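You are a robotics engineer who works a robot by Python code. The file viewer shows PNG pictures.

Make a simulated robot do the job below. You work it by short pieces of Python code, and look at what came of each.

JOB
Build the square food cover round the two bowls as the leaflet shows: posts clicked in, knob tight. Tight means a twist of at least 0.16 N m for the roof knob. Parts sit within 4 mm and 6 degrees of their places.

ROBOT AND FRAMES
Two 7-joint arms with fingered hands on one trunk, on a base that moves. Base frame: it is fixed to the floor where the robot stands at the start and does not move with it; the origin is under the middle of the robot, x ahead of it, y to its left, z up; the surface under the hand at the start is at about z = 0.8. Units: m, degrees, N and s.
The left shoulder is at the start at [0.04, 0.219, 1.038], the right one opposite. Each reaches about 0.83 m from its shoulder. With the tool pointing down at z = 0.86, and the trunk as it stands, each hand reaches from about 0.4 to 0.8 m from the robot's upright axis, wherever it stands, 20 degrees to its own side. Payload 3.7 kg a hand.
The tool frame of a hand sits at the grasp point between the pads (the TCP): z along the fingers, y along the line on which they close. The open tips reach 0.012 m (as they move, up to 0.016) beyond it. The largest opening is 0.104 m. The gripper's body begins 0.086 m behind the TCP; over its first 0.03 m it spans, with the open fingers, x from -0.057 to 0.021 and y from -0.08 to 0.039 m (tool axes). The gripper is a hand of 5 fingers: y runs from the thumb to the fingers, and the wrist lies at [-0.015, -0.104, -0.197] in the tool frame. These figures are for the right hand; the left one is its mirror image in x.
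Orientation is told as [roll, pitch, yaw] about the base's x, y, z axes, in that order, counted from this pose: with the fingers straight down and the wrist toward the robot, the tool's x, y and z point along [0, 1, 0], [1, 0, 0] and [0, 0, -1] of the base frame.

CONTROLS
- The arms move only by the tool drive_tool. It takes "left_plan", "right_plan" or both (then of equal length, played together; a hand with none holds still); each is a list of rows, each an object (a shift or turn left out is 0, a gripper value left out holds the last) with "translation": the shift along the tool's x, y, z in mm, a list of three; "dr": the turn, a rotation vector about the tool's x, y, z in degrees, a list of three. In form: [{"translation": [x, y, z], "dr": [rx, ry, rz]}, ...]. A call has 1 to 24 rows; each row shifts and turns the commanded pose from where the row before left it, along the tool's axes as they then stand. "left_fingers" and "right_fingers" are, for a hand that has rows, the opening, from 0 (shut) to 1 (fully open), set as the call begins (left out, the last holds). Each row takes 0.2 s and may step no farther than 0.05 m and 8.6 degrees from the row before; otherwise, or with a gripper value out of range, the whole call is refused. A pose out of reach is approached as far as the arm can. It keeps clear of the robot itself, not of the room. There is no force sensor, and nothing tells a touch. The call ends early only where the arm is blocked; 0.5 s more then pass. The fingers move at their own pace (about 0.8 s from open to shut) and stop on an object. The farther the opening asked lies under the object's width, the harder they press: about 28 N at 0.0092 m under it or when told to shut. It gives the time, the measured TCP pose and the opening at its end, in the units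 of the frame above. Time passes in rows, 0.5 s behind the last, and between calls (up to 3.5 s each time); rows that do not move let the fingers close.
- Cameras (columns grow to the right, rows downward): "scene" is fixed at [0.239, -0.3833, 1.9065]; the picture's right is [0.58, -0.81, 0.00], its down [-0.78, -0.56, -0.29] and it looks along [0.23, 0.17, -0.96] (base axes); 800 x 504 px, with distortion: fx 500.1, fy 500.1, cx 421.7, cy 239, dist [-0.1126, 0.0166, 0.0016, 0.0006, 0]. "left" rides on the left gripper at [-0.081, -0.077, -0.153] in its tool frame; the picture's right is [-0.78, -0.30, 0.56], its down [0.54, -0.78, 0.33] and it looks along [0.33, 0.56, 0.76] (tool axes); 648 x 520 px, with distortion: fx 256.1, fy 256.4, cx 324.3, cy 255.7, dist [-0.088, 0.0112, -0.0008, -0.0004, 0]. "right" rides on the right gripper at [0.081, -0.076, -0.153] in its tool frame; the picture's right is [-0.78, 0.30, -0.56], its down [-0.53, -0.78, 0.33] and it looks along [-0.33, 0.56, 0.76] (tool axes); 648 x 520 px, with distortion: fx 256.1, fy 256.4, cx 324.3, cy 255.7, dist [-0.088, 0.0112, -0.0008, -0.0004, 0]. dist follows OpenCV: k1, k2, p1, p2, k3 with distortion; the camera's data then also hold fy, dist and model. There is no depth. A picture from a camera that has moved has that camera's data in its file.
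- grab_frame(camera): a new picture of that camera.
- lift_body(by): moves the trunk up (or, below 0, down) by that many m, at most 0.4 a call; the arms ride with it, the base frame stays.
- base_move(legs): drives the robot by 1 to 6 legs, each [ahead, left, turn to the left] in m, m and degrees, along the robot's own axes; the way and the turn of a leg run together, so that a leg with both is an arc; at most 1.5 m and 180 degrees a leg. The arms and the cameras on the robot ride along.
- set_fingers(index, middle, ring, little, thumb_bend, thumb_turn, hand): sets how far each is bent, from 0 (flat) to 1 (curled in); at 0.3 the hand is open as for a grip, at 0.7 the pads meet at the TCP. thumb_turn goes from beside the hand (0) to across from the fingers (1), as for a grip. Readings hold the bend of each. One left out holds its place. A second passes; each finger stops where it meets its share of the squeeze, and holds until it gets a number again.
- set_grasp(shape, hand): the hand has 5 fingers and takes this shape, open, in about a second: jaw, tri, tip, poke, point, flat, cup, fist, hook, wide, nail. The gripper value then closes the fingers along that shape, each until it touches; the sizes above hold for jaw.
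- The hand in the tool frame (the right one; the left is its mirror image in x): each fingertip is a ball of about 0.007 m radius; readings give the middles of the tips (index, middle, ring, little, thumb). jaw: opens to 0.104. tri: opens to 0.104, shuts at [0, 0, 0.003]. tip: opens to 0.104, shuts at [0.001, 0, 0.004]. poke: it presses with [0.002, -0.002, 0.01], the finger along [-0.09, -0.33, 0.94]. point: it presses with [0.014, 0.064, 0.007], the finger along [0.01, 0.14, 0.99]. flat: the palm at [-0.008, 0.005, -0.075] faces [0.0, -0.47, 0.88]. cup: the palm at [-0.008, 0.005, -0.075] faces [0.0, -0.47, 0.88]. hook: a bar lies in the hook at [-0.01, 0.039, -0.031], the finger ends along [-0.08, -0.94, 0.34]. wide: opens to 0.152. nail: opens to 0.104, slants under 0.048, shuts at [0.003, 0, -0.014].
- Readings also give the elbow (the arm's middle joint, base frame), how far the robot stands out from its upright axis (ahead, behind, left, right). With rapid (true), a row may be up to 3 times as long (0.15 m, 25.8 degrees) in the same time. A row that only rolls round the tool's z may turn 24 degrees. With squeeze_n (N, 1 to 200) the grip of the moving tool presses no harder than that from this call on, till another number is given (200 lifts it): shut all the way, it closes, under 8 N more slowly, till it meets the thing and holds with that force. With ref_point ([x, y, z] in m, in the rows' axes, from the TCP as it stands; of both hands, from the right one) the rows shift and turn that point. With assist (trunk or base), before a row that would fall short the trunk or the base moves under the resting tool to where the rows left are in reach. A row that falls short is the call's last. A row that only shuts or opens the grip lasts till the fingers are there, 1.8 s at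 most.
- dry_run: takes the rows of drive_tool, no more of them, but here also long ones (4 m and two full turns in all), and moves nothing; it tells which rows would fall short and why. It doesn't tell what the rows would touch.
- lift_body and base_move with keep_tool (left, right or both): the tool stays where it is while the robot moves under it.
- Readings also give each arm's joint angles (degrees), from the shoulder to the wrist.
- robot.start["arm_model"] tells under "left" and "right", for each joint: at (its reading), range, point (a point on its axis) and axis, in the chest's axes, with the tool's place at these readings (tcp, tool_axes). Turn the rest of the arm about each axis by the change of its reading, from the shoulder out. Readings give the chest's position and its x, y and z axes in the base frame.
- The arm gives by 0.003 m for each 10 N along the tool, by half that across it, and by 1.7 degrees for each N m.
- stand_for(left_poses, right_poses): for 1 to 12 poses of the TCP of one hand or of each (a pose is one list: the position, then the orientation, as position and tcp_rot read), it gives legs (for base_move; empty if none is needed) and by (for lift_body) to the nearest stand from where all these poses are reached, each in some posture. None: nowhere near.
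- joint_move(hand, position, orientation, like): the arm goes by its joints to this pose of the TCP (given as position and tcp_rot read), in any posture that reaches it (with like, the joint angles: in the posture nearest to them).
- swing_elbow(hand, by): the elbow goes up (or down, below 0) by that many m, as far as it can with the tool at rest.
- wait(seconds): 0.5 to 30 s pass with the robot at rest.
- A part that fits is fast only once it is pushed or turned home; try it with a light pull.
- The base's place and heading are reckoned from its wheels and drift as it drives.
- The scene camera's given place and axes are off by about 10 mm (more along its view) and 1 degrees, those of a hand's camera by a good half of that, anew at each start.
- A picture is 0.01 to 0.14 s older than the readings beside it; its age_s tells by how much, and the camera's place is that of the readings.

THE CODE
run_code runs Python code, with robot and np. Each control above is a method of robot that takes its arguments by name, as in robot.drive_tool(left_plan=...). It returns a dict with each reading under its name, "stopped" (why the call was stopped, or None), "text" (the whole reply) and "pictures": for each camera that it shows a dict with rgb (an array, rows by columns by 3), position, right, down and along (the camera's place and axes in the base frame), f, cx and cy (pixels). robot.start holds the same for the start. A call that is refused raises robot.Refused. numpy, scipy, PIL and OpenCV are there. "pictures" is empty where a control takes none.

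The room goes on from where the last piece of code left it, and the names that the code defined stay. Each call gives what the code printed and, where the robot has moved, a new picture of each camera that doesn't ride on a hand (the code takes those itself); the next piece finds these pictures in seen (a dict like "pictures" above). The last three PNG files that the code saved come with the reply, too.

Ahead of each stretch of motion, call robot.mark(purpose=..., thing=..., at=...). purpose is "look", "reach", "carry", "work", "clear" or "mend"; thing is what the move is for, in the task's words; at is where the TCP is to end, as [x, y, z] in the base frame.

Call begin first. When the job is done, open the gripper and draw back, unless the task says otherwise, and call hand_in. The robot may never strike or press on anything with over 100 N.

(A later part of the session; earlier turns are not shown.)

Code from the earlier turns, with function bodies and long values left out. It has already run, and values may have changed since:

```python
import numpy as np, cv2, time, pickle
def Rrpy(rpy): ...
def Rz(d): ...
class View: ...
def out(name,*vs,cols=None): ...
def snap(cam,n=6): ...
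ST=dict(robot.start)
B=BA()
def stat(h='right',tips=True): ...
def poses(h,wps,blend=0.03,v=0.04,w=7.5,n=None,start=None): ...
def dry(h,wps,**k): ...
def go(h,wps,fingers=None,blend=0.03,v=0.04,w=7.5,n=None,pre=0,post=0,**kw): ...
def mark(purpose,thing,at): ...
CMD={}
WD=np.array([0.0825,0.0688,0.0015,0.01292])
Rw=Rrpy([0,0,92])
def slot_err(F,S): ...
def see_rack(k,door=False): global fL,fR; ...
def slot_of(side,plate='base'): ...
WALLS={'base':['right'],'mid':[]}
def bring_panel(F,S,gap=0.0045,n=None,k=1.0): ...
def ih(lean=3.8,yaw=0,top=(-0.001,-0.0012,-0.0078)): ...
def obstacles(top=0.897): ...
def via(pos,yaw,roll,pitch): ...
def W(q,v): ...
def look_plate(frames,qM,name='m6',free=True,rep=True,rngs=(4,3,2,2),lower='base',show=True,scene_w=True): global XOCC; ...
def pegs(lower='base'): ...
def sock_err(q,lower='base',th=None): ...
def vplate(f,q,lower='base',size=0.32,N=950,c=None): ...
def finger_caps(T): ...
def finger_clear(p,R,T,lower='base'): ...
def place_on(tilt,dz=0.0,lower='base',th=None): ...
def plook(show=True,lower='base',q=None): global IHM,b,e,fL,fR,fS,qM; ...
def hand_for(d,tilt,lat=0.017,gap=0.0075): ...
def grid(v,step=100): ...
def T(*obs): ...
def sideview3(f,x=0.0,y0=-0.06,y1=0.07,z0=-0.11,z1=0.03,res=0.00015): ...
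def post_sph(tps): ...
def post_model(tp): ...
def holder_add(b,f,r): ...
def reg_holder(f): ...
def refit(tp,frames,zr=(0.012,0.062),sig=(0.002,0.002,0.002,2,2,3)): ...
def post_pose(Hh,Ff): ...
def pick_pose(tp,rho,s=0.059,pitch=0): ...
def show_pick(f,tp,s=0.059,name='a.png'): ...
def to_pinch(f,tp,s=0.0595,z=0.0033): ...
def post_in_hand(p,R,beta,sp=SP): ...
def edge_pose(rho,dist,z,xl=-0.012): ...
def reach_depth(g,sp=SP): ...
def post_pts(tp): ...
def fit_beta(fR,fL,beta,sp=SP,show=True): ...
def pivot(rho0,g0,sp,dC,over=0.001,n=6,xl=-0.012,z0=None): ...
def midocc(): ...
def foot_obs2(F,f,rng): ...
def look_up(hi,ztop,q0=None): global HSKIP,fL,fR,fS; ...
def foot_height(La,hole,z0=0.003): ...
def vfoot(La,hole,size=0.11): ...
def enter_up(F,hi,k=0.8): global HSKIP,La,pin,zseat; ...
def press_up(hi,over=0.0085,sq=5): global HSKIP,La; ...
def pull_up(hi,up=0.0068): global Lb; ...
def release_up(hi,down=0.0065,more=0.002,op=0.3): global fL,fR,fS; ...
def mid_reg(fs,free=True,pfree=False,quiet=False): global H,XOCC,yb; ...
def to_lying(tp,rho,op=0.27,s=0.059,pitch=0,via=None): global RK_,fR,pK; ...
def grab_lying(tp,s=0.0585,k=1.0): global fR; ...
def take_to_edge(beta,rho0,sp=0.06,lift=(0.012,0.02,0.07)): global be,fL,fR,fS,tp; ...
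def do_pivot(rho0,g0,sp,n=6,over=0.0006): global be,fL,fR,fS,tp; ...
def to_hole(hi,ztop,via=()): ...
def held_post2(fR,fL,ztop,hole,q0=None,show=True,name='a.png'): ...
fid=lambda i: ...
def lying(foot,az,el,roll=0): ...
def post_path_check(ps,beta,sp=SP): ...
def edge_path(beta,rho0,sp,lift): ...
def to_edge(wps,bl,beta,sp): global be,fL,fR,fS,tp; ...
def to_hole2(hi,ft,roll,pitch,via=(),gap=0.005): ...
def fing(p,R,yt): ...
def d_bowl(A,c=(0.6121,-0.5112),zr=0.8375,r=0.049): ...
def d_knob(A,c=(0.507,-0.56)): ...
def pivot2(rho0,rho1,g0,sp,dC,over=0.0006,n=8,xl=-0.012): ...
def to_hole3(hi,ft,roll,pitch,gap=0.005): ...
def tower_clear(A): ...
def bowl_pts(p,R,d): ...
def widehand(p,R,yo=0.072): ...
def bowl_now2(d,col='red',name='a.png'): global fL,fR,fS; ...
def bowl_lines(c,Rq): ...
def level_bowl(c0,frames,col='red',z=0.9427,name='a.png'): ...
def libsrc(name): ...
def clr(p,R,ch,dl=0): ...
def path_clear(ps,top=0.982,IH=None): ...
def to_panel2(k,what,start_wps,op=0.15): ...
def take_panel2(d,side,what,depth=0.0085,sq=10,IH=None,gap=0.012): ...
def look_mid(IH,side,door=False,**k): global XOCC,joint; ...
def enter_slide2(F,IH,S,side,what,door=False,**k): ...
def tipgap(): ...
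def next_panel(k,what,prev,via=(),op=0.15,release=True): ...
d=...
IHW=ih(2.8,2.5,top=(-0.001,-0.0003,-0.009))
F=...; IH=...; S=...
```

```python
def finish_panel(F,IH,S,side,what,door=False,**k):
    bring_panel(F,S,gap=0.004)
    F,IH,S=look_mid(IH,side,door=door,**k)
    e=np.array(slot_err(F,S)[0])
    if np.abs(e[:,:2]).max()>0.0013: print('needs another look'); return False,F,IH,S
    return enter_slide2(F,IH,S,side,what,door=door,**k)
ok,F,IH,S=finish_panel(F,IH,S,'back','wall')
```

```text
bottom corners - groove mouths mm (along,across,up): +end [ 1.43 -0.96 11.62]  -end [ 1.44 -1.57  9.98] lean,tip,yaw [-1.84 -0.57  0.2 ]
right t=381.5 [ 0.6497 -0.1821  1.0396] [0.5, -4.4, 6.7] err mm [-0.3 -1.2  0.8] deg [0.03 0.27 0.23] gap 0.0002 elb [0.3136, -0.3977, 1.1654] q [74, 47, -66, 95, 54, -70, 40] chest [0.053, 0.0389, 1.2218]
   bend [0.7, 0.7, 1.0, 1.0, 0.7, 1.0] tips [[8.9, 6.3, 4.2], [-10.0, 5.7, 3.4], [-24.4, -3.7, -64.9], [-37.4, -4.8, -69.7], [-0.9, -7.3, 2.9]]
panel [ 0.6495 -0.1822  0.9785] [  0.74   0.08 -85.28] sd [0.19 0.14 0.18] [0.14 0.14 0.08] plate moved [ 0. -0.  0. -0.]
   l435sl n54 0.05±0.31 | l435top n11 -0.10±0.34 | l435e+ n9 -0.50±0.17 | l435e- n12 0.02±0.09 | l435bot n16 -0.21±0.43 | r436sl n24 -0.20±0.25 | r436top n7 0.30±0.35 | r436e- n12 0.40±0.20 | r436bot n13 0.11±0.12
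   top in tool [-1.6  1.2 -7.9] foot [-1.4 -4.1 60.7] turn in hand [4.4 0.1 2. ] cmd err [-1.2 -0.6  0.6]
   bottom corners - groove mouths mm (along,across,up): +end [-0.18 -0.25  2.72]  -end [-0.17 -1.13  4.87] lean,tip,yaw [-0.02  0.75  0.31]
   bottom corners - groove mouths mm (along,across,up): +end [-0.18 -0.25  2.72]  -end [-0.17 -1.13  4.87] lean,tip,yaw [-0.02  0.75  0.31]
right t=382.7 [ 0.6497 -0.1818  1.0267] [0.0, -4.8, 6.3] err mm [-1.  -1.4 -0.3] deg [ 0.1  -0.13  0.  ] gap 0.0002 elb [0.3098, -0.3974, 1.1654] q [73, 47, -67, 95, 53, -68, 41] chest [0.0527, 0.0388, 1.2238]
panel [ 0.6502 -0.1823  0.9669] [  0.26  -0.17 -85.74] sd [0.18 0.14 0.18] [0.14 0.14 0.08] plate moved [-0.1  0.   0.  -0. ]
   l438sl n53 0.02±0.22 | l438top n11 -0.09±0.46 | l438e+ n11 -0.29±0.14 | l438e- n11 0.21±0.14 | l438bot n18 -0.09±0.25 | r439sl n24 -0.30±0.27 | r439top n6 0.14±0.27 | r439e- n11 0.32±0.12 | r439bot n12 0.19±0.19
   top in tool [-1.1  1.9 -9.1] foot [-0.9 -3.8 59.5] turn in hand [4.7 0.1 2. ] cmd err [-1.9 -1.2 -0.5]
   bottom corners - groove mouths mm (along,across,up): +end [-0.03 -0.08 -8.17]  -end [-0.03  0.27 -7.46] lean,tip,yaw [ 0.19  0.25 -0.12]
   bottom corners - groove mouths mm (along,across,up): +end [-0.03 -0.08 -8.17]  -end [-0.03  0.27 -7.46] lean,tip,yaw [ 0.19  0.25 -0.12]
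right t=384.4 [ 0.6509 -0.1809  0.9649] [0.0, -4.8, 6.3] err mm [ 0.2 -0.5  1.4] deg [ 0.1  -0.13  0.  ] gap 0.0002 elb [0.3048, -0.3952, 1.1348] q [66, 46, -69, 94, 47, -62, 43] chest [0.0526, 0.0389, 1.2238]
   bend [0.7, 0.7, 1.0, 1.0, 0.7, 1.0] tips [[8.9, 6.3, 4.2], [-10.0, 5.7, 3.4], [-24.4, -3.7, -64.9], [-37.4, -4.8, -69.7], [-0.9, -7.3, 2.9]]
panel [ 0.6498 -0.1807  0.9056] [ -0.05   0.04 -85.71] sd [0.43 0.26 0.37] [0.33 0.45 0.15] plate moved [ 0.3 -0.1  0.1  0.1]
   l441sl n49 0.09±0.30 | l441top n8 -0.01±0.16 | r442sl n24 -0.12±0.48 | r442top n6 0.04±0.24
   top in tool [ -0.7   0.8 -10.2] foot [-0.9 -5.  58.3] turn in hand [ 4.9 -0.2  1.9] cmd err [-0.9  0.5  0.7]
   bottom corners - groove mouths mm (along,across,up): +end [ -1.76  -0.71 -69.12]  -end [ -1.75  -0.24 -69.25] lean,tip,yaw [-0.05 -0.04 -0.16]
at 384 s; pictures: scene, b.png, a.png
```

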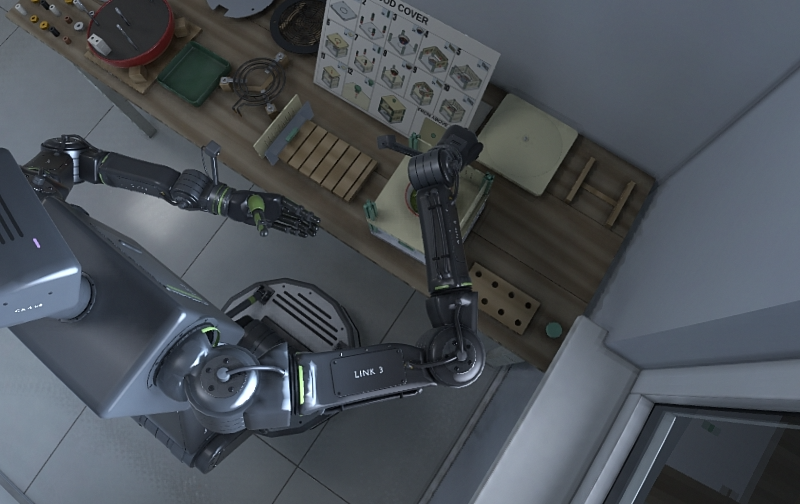

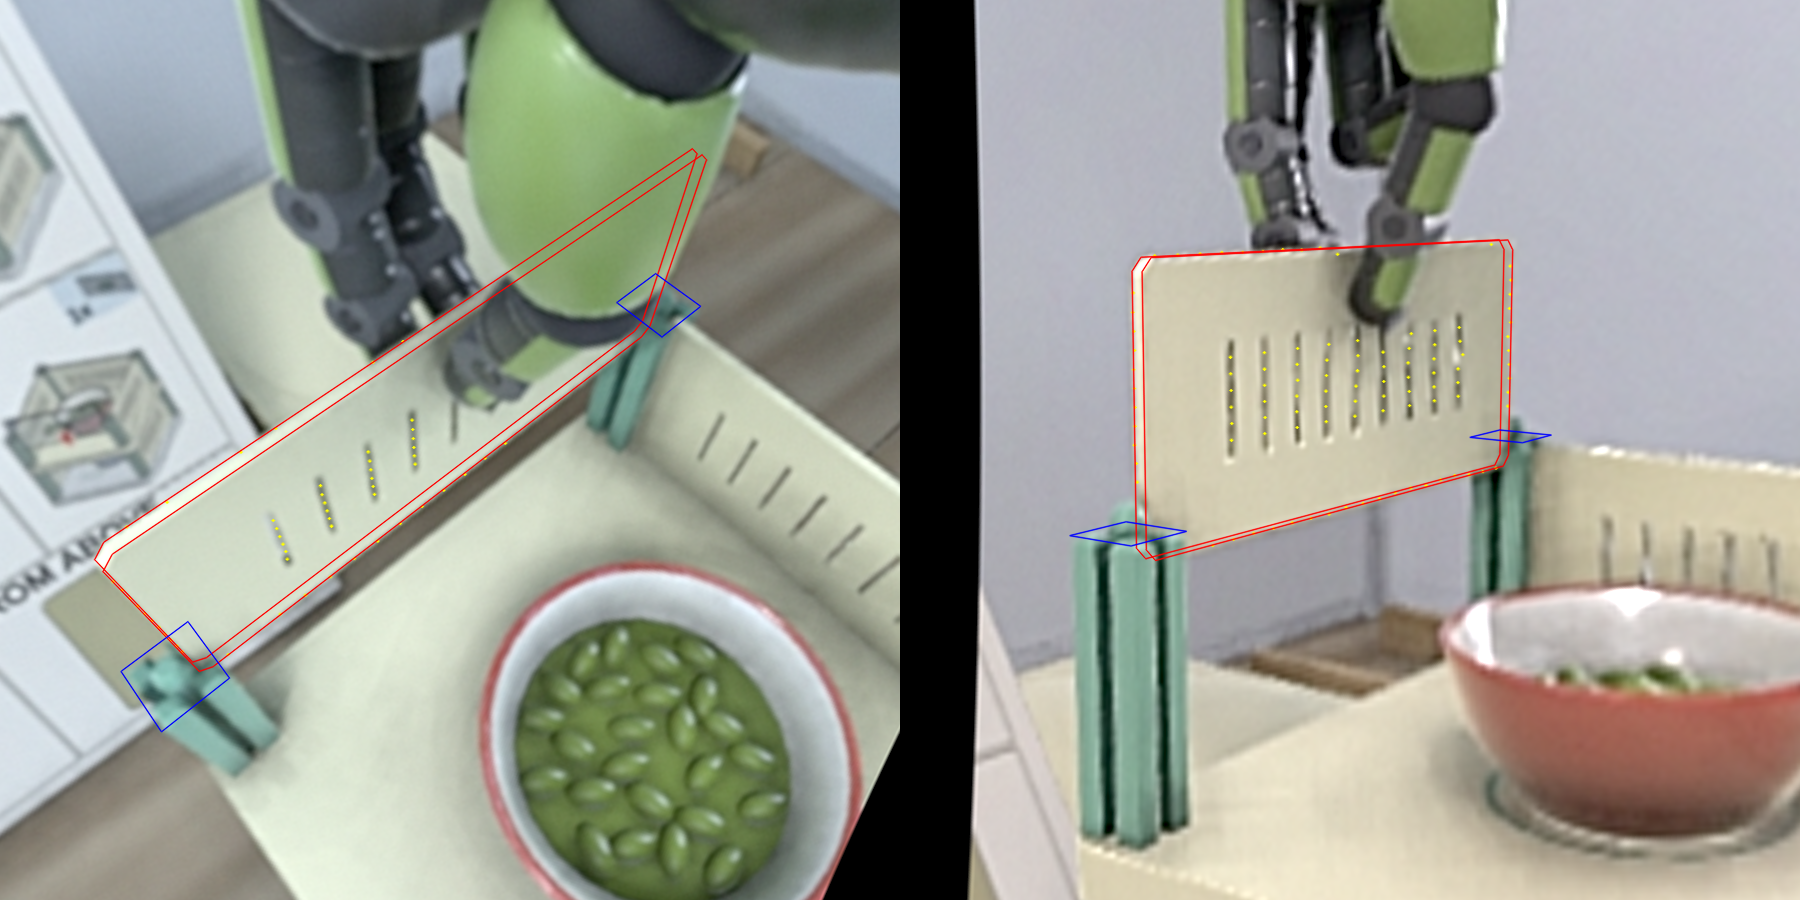

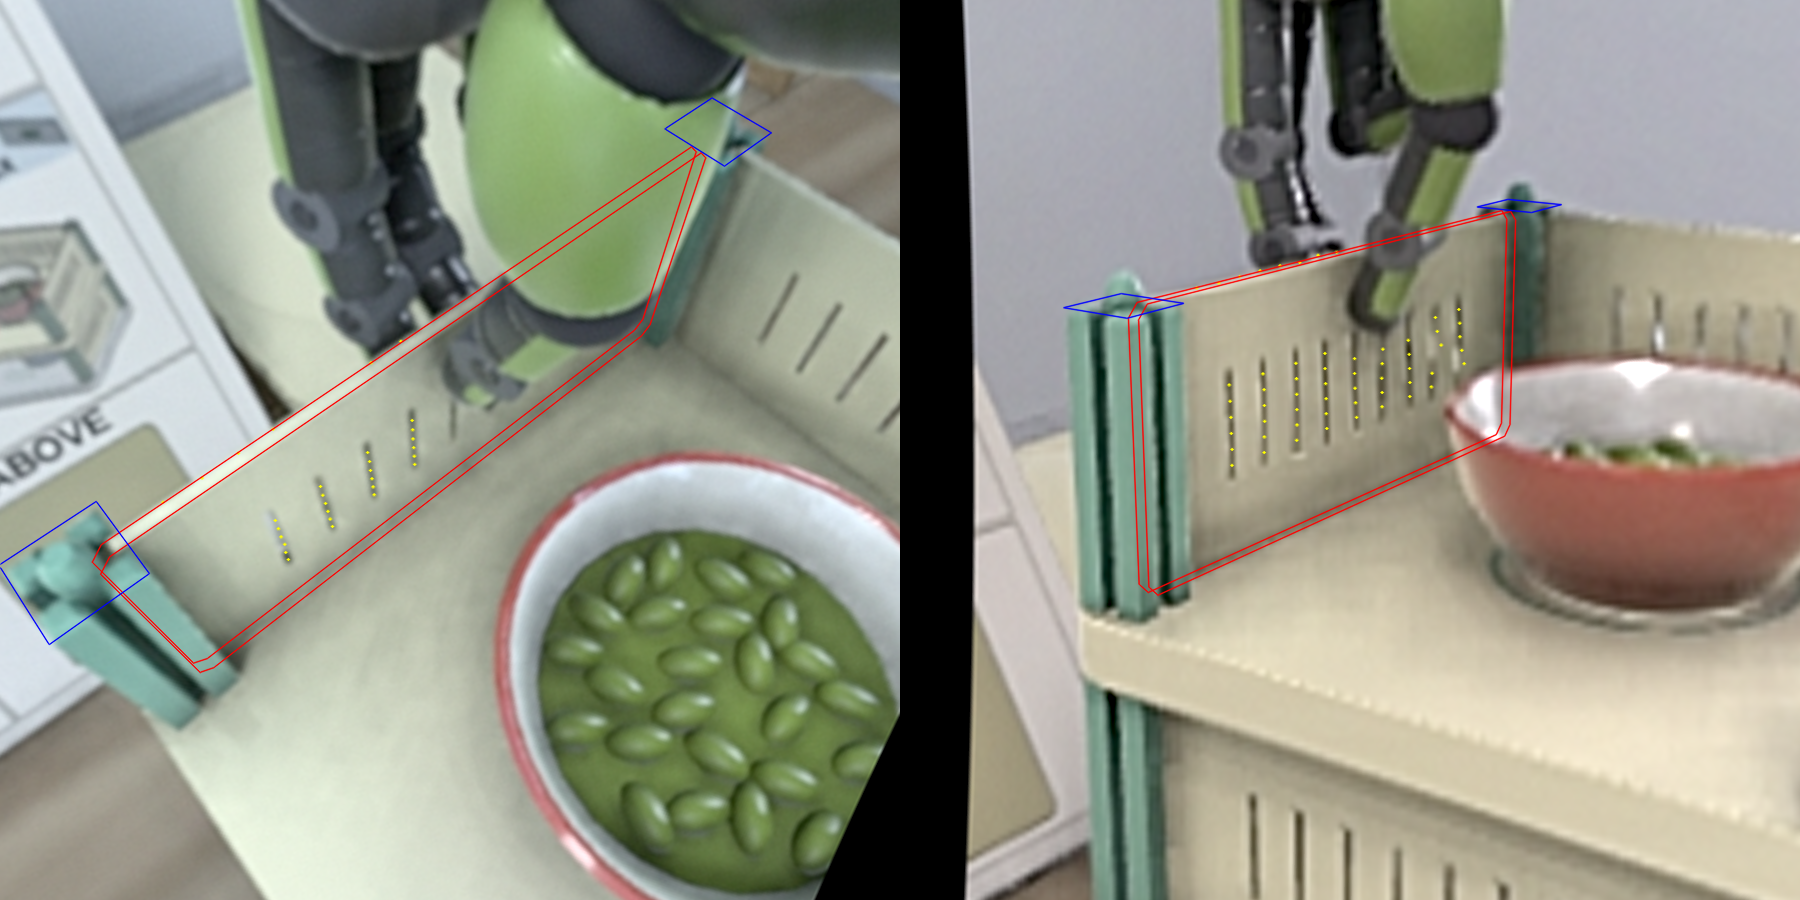

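```python
WALLS['mid']=['right','back']
if next_panel(7,'wall','wall',via=[(np.array([0.575,0.03,1.012]),Rrpy([0,-1.5,66]),0.047)]): d=see_rack(7)
```

```text
18 rows {'tower': (-0.016, 0), 'leaf': (0.014, 2), 'left': (0.027, 17), 'sill': (0.174, 0), 'wall': (0.154, 1)}
NOT MOVED
at 385 s; pictures: scene
```

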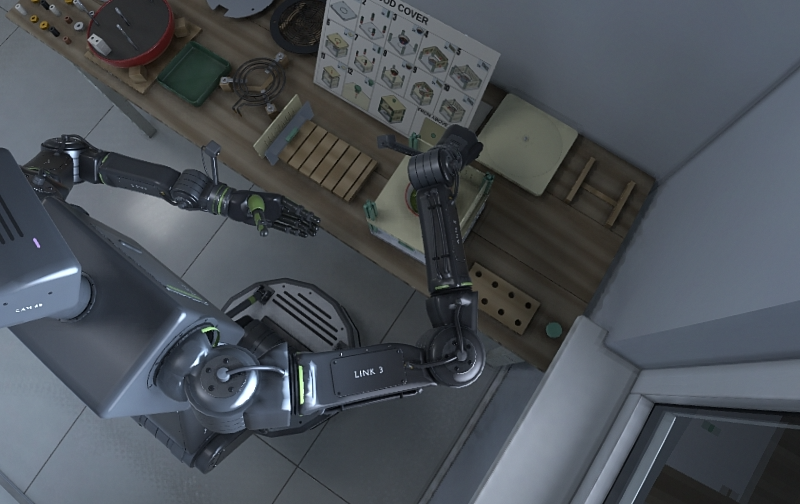

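```python
_obs0=obstacles
def obstacles(top=0.897):
    o=_obs0(top); o['leaf']=([0.775,-0.16,0.8],[0.96,0.3,1.09]); return o
wps,bl=to_panel2(7,'wall',[(np.r_[CMD['right'][0][:2],1.011],CMD['right'][1],0.022),(np.array([0.575,0.03,1.012]),Rrpy([0,-1.5,66]),0.047)])
dry('right',wps+[(wps[-1][0]-[0,0,0.032],Rw,0.02)],blend=bl+[0],w=8.3)
if next_panel(7,'wall','wall',via=[(np.array([0.575,0.03,1.012]),Rrpy([0,-1.5,66]),0.047)],release=False): d=see_rack(7)
```

```text
dry 19 every row is in reach
18 rows {'tower': (-0.016, 0), 'leaf': (0.048, 2), 'left': (0.027, 17), 'sill': (0.174, 0), 'wall': (0.154, 1)}
right t=389.5 [0.5353 0.2277 0.8958] [0.3, -0.3, 92.1] err mm [ 0.  -0.3  0.9] deg [0.29 0.31 0.1 ] gap 0.0149 elb [0.3831, -0.1202, 1.1239] q [71, -8, -83, 52, 93, -56, -41] chest [0.0535, 0.0411, 1.2227]
   bend [0.63, 0.64, 0.95, 0.97, 0.64, 1.0] tips [[8.1, 14.9, 2.9], [-8.3, 14.9, 4.2], [-24.8, -7.3, -54.9], [-36.3, -8.8, -61.5], [-0.8, -15.7, 2.9]]
panel [0.5363 0.2286 0.8056] [-0.58 -0.    2.23] sd [0.13 0.22 0.27] [0.18 0.1  0.21] 
   r443sl n10 -0.19±0.12 | r443top n10 0.25±0.15 | r443e- n6 0.31±0.05
top in tool [-1.2009  1.4228 21.3749] cmd err [ 0.0043 -0.2815  0.9189]
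at 390 s; pictures: scene, a.png
```

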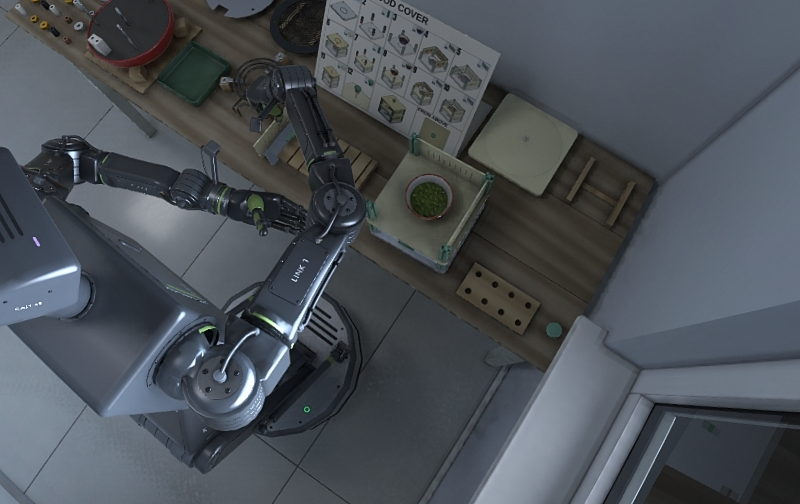

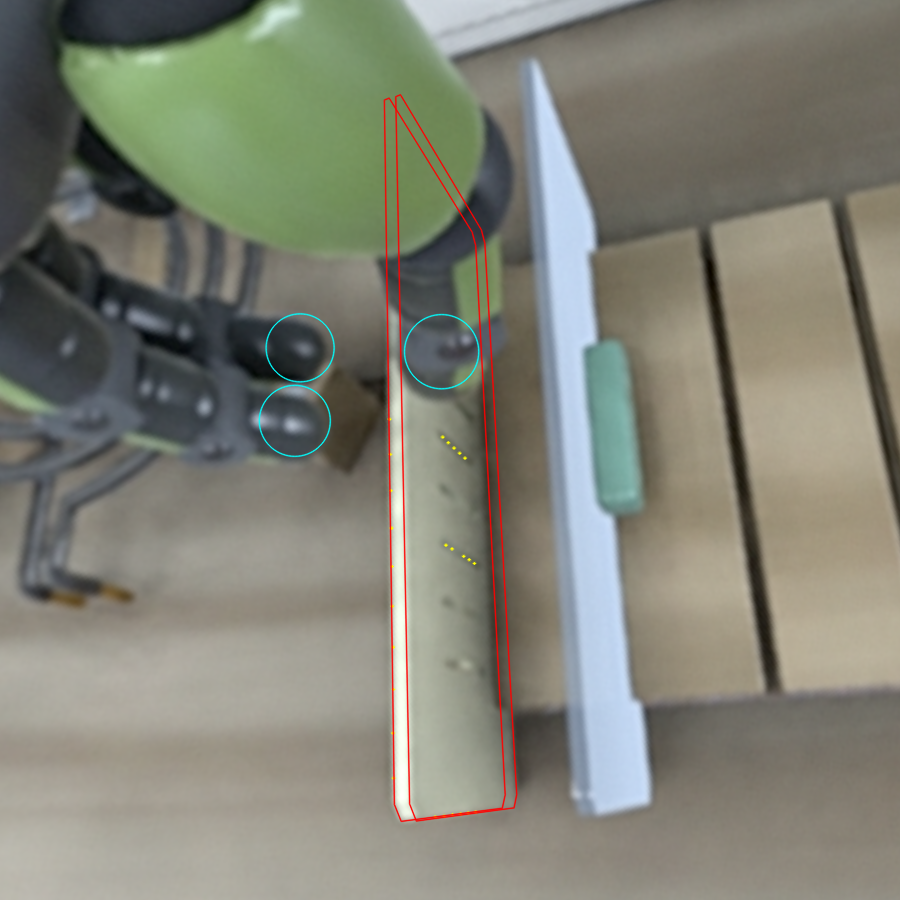

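```python
IHW=ih(3.6,2.3,top=(-0.001,0.0005,-0.009))
if take_panel2(d,'left','wall'):
    F,IH,S=look_mid(IHW,'left',wide=True)
```

```text
15 rows {'tower': (0.044, 14), 'leaf': (0.158, 1), 'left': (0.027, 1), 'sill': (0.214, 14), 'wall': (0.184, 14), 'panel tower/leaf/left': [[306.0, 306.0, 306.0, 305.0, 293.0, 257.0, 219.0, 182.0, 145.0, 108.0, 70.0, 33.0, 17.0, 8.0, 2.0], [154.0, 154.0, 154.0, 154.0, 154.0, 153.0, 152.0, 152.0, 151.0, 150.0, 148.0, 142.0, 136.0, 134.0, 134.0], [139.0, 134.0, 123.0, 113.0, 94.0, 75.0, 71.0, 79.0, 75.0, 74.0, 74.0, 84.0, 105.0, 110.0, 111.0]]}
right t=392.4 [0.5359 0.2302 0.8664] [0.3, -0.3, 92.1] err mm [-0.3 -0.2  1.4] deg [0.29 0.31 0.1 ] gap 0.0 elb [0.376, -0.1053, 1.1067] q [68, -9, -82, 47, 92, -54, -45] chest [0.0534, 0.0412, 1.2227]
   bend [0.7, 0.7, 0.96, 0.97, 0.7, 1.0] tips [[8.5, 7.5, 4.1], [-8.9, 6.6, 4.9], [-25.7, -6.7, -56.1], [-36.3, -8.4, -63.3], [-0.4, -6.9, 3.5]]
right t=396.4 [ 0.5566 -0.1039  1.0463] [-0.1, -3.8, 96.8] err mm [ 0.6 -1.3  0.8] deg [ 0.2  -0.    0.07] gap 0.0 elb [0.3422, -0.372, 1.188] q [81, 41, -71, 80, 116, -80, -60] chest [0.0537, 0.0394, 1.2213]
   bend [0.7, 0.7, 1.0, 1.0, 0.7, 1.0] tips [[7.7, 7.2, 4.2], [-8.4, 5.7, 4.3], [-24.9, -5.1, -65.4], [-37.0, -6.3, -70.0], [0.5, -6.3, 3.6]]
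panel [ 0.5563 -0.1025  0.9872] [1.36 0.39 5.24] sd [0.32 0.18 0.16] [0.14 0.1  0.1 ] plate moved [ 0.3  0.2  0.  -0. ]
   l445sl n53 -0.10±0.25 | l445top n14 0.21±0.52 | l445e+ n12 0.28±0.11 | l445e- n10 0.15±0.13 | l445bot n20 0.01±0.10 | r446sl n24 -0.05±0.26 | r446top n9 0.20±0.16 | r446e- n12 0.32±0.15 | r446bot n12 0.09±0.09
   top in tool [-1.4  1.2 -9.3] foot [-1.1 -1.7 59.4] turn in hand [2.4 0.2 1.6] cmd err [-0.5 -2.3  1.1]
   bottom corners - groove mouths mm (along,across,up): +end [-1.    1.06 12.1 ]  -end [-0.98 -1.43 12.86] lean,tip,yaw [1.39 0.27 0.86]
at 396 s; pictures: scene, a.png
```

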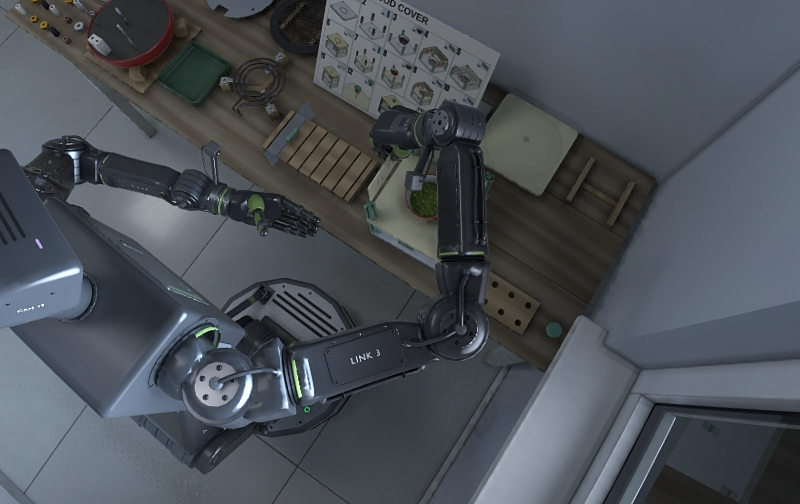

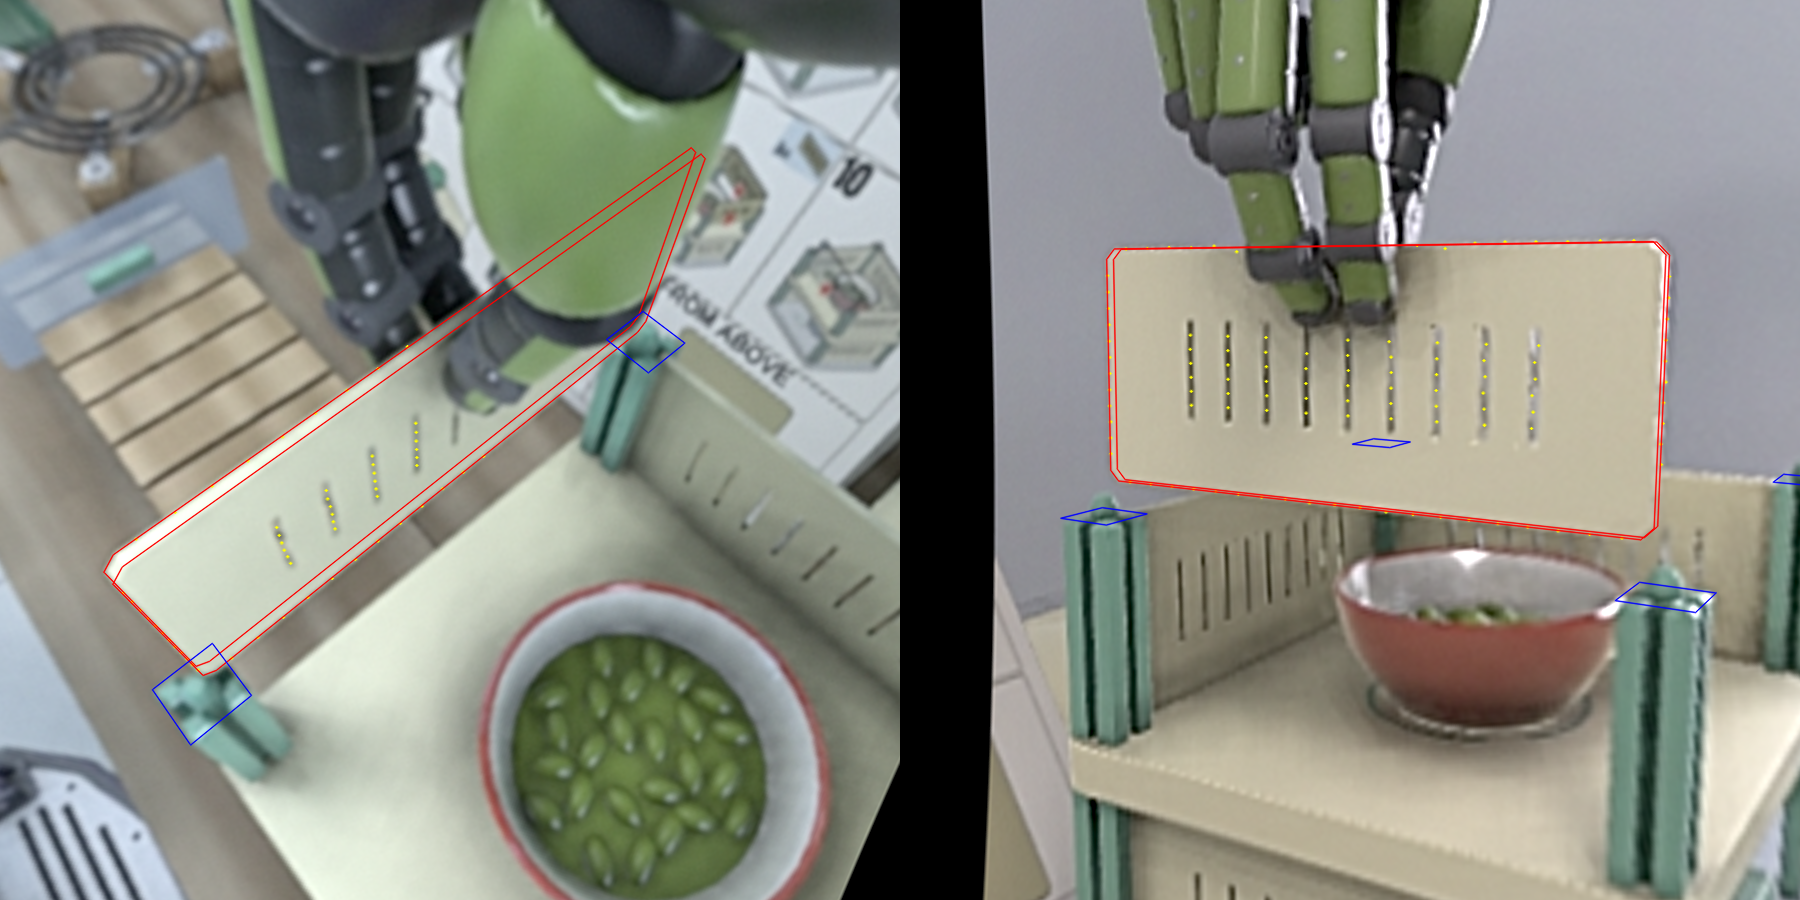

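```python
ok,F,IH,S=finish_panel(F,IH,S,'left','wall')
```

```text
bottom corners - groove mouths mm (along,across,up): +end [-1.    1.06 12.1 ]  -end [-0.98 -1.43 12.86] lean,tip,yaw [1.39 0.27 0.86]
right t=397.1 [ 0.5569 -0.1013  1.0383] [-0.3, -2.3, 95.9] err mm [ 0.3 -0.4  1.3] deg [0.09 0.01 0.02] gap 0.0 elb [0.3392, -0.3746, 1.1848] q [80, 41, -72, 81, 114, -79, -59] chest [0.0537, 0.0395, 1.2213]
   bend [0.7, 0.7, 1.0, 1.0, 0.7, 1.0] tips [[7.7, 7.2, 4.2], [-8.4, 5.7, 4.3], [-24.9, -5.1, -65.4], [-37.0, -6.3, -70.0], [0.5, -6.3, 3.6]]
panel [ 0.5575 -0.1021  0.978 ] [0.   0.21 4.39] sd [0.32 0.17 0.16] [0.14 0.11 0.1 ] plate moved [-0.1  0.1  0.   0. ]
   l448sl n54 -0.09±0.15 | l448top n13 0.20±0.54 | l448e+ n12 0.32±0.06 | l448e- n9 0.10±0.36 | l448bot n15 0.01±0.28 | r449sl n24 -0.02±0.27 | r449top n9 0.13±0.23 | r449e- n12 0.35±0.15 | r449bot n13 0.11±0.12
   top in tool [-1.6  0.8 -8.4] foot [-1.  -2.  60.4] turn in hand [2.3 0.4 1.5] cmd err [-0.3 -1.8  1.4]
   bottom corners - groove mouths mm (along,across,up): +end [0.23 0.08 3.01]  -end [0.24 0.06 3.61] lean,tip,yaw [0.02 0.21 0.01]
   bottom corners - groove mouths mm (along,across,up): +end [0.23 0.08 3.01]  -end [0.24 0.06 3.61] lean,tip,yaw [0.02 0.21 0.01]
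right t=398.5 [ 0.5561 -0.0999  1.0272] [-0.3, -2.3, 95.9] err mm [-0.1  1.1  1.5] deg [0.1  0.16 0.02] gap 0.0 elb [0.3382, -0.3722, 1.1803] q [79, 41, -72, 81, 113, -78, -59] chest [0.0536, 0.0394, 1.2213]
panel [ 0.5569 -0.1022  0.9665] [-0.64 -0.05  4.3 ] sd [0.32 0.17 0.16] [0.14 0.11 0.1 ] plate moved [-0.  -0.4  0.1  0.1]
   l451sl n54 -0.09±0.14 | l451top n13 0.30±0.54 | l451e+ n11 0.21±0.10 | l451e- n6 0.19±0.11 | l451bot n18 0.01±0.27 | r452sl n24 -0.07±0.27 | r452top n9 0.15±0.49 | r452e- n11 0.33±0.08 | r452bot n12 0.15±0.14
   top in tool [-1.2 -0.5 -7.8] foot [-0.9 -4.1 60.9] turn in hand [3.  0.2 1.6] cmd err [-0.6  0.3  1.9]
   bottom corners - groove mouths mm (along,across,up): +end [-0.13  0.09 -8.22]  -end [-0.13  0.71 -8.21] lean,tip,yaw [-0.64  0.   -0.22]
   bottom corners - groove mouths mm (along,across,up): +end [-0.13  0.09 -8.22]  -end [-0.13  0.71 -8.21] lean,tip,yaw [-0.64  0.   -0.22]
right t=400.0 [ 0.5573 -0.1016  0.966 ] [-0.4, -2.3, 95.9] err mm [ 1.1 -0.6  3.4] deg [0.11 0.06 0.02] gap 0.0 elb [0.3342, -0.3717, 1.1494] q [72, 40, -73, 80, 110, -73, -64] chest [0.0534, 0.0394, 1.2214]
   bend [0.7, 0.7, 1.0, 1.0, 0.7, 1.0] tips [[7.7, 7.2, 4.2], [-9.1, 5.3, 4.0], [-24.8, -4.5, -64.5], [-36.3, -4.6, -70.4], [0.3, -7.2, 2.9]]
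panel [ 0.5565 -0.1011  0.9063] [0.17 0.14 4.16] sd [0.42 0.43 0.29] [0.16 0.17 0.13] plate moved [ 0.   0.2 -0.   0.1]
   l454sl n52 0.00±0.15 | l454top n9 -0.11±0.45 | r455sl n18 0.00±0.17 | r455top n8 0.00±0.16 | r455bot n13 -0.02±0.09
   top in tool [-0.4  1.  -8.6] foot [ 0.1 -1.6 60.2] turn in hand [2.1 0.4 1.7] cmd err [ 0.1 -0.9  3.9]
   bottom corners - groove mouths mm (along,across,up): +end [ -0.36   0.78 -68.58]  -end [ -0.36   2.05 -68.23] lean,tip,yaw [ 0.18  0.12 -0.44]
at 400 s; pictures: scene, b.png, a.png
```

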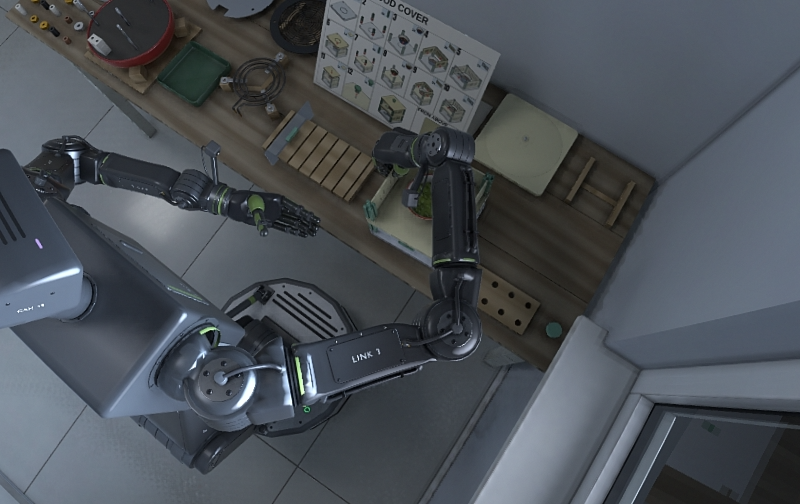

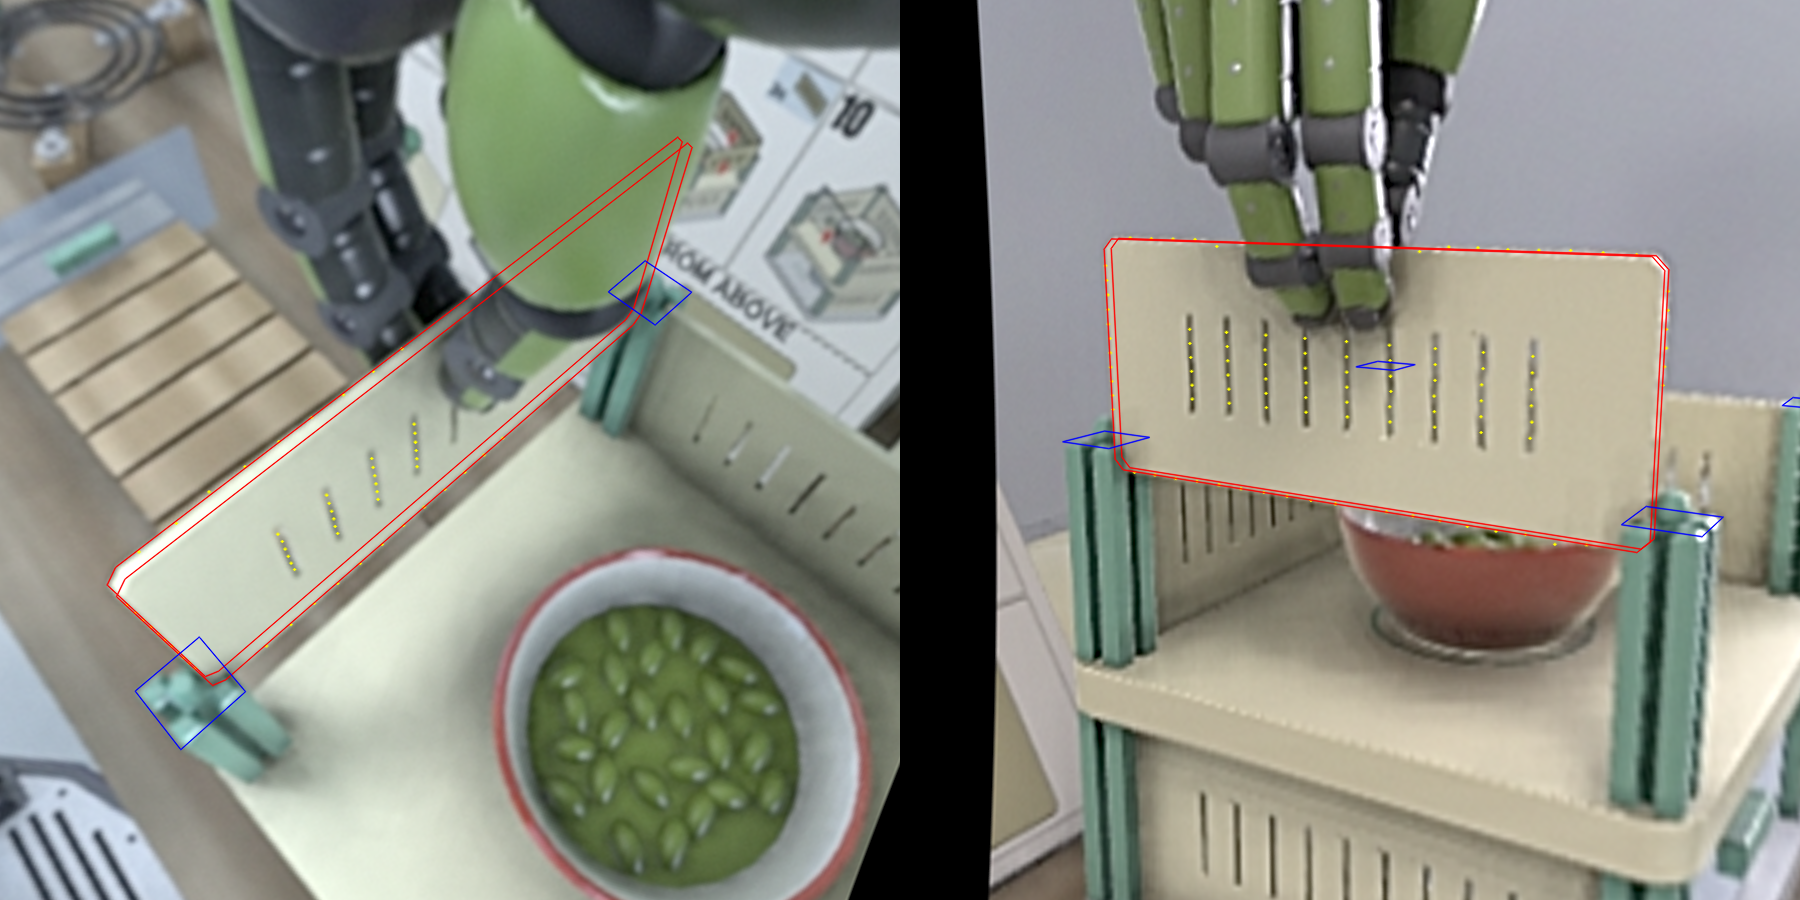

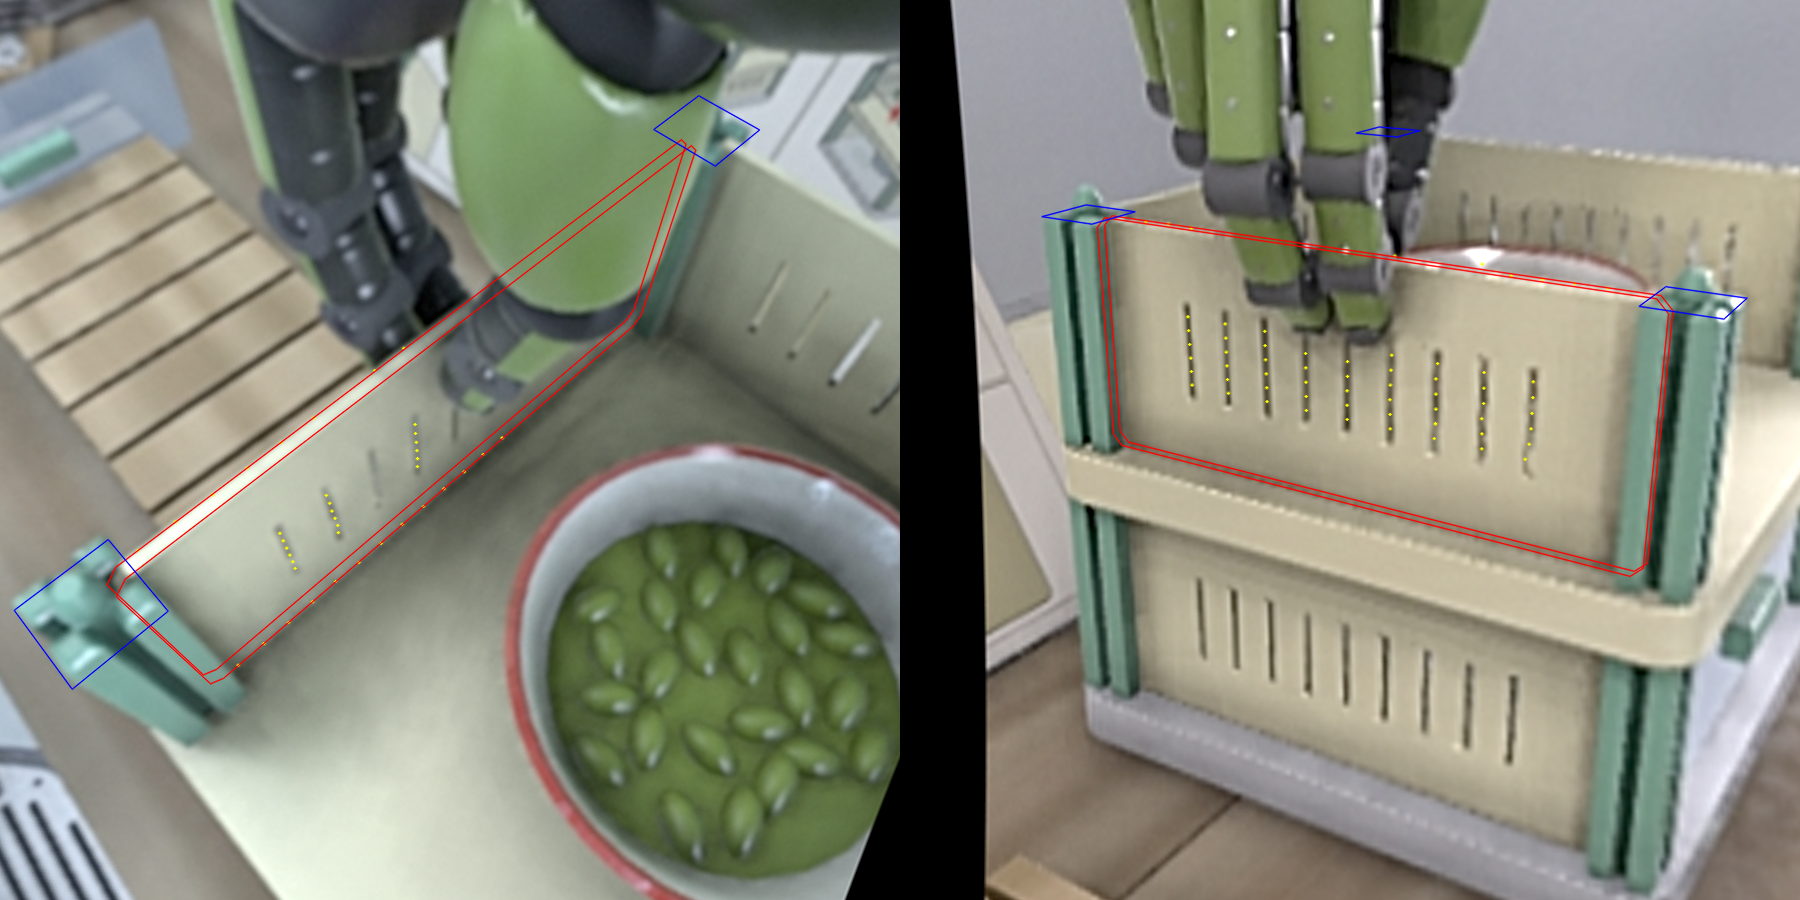

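```python
WALLS['mid']=['right','back','left']
if next_panel(6,'door','wall',via=[(np.array([0.547,0.02,1.008]),Rw,0.045)]): d=see_rack(6,door=True)
fS,fL=snap('scene',4),snap('left'); mid_reg([fS,fL])
v=View(fL,B.P['mid'][:3]+[0,0.03,0.02],0.3,1300,sharp=0.7)
for s_ in WALLS['mid']:
    S_=slot_of(s_,'mid'); v.line([S_[:3]+Rz(S_[3])@[x,0,WD[1]] for x in(-0.078,0.078)])
out('b.png',v)
```

```text
12 rows {'tower': (-0.016, 0), 'leaf': (0.154, 0), 'left': (0.042, 11), 'sill': (0.199, 0), 'wall': (0.179, 1)}
right t=404.5 [0.5379 0.194  0.8974] [-0.1, 0.1, 92.0] err mm [ 1.9 -0.8  2.5] deg [-0.1 -0.1  0. ] gap 0.0159 elb [0.3918, -0.1527, 1.1263] q [71, -1, -84, 59, 94, -56, -40] chest [0.0532, 0.0415, 1.2236]
   bend [0.64, 0.65, 0.95, 0.96, 0.64, 1.0] tips [[9.0, 14.2, 4.4], [-8.7, 14.8, 2.7], [-24.7, -6.9, -55.3], [-37.2, -8.7, -62.3], [-0.4, -15.7, 2.3]]
panel [0.5382 0.1952 0.806 ] [-0.6  -0.    2.27] sd [0.1  0.22 0.28] [0.18 0.1  0.2 ] 
   r456h n18 -0.25±0.81 | r456top n10 0.10±0.14 | r456e- n12 -0.00±0.03
top in tool [-0.3006  1.9852 22.574 ] cmd err [ 1.95   -0.7781  2.5102]
mid [ 0.5632 -0.1892  0.9042  4.5801] moved [-0.8 -0.1  0.  -0.1] base-mid [ 0.7 -0.2 -0.   0.1] left fd [ 0.4 -0.3 -0.5]
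at 405 s; pictures: scene, a.png, b.png
```

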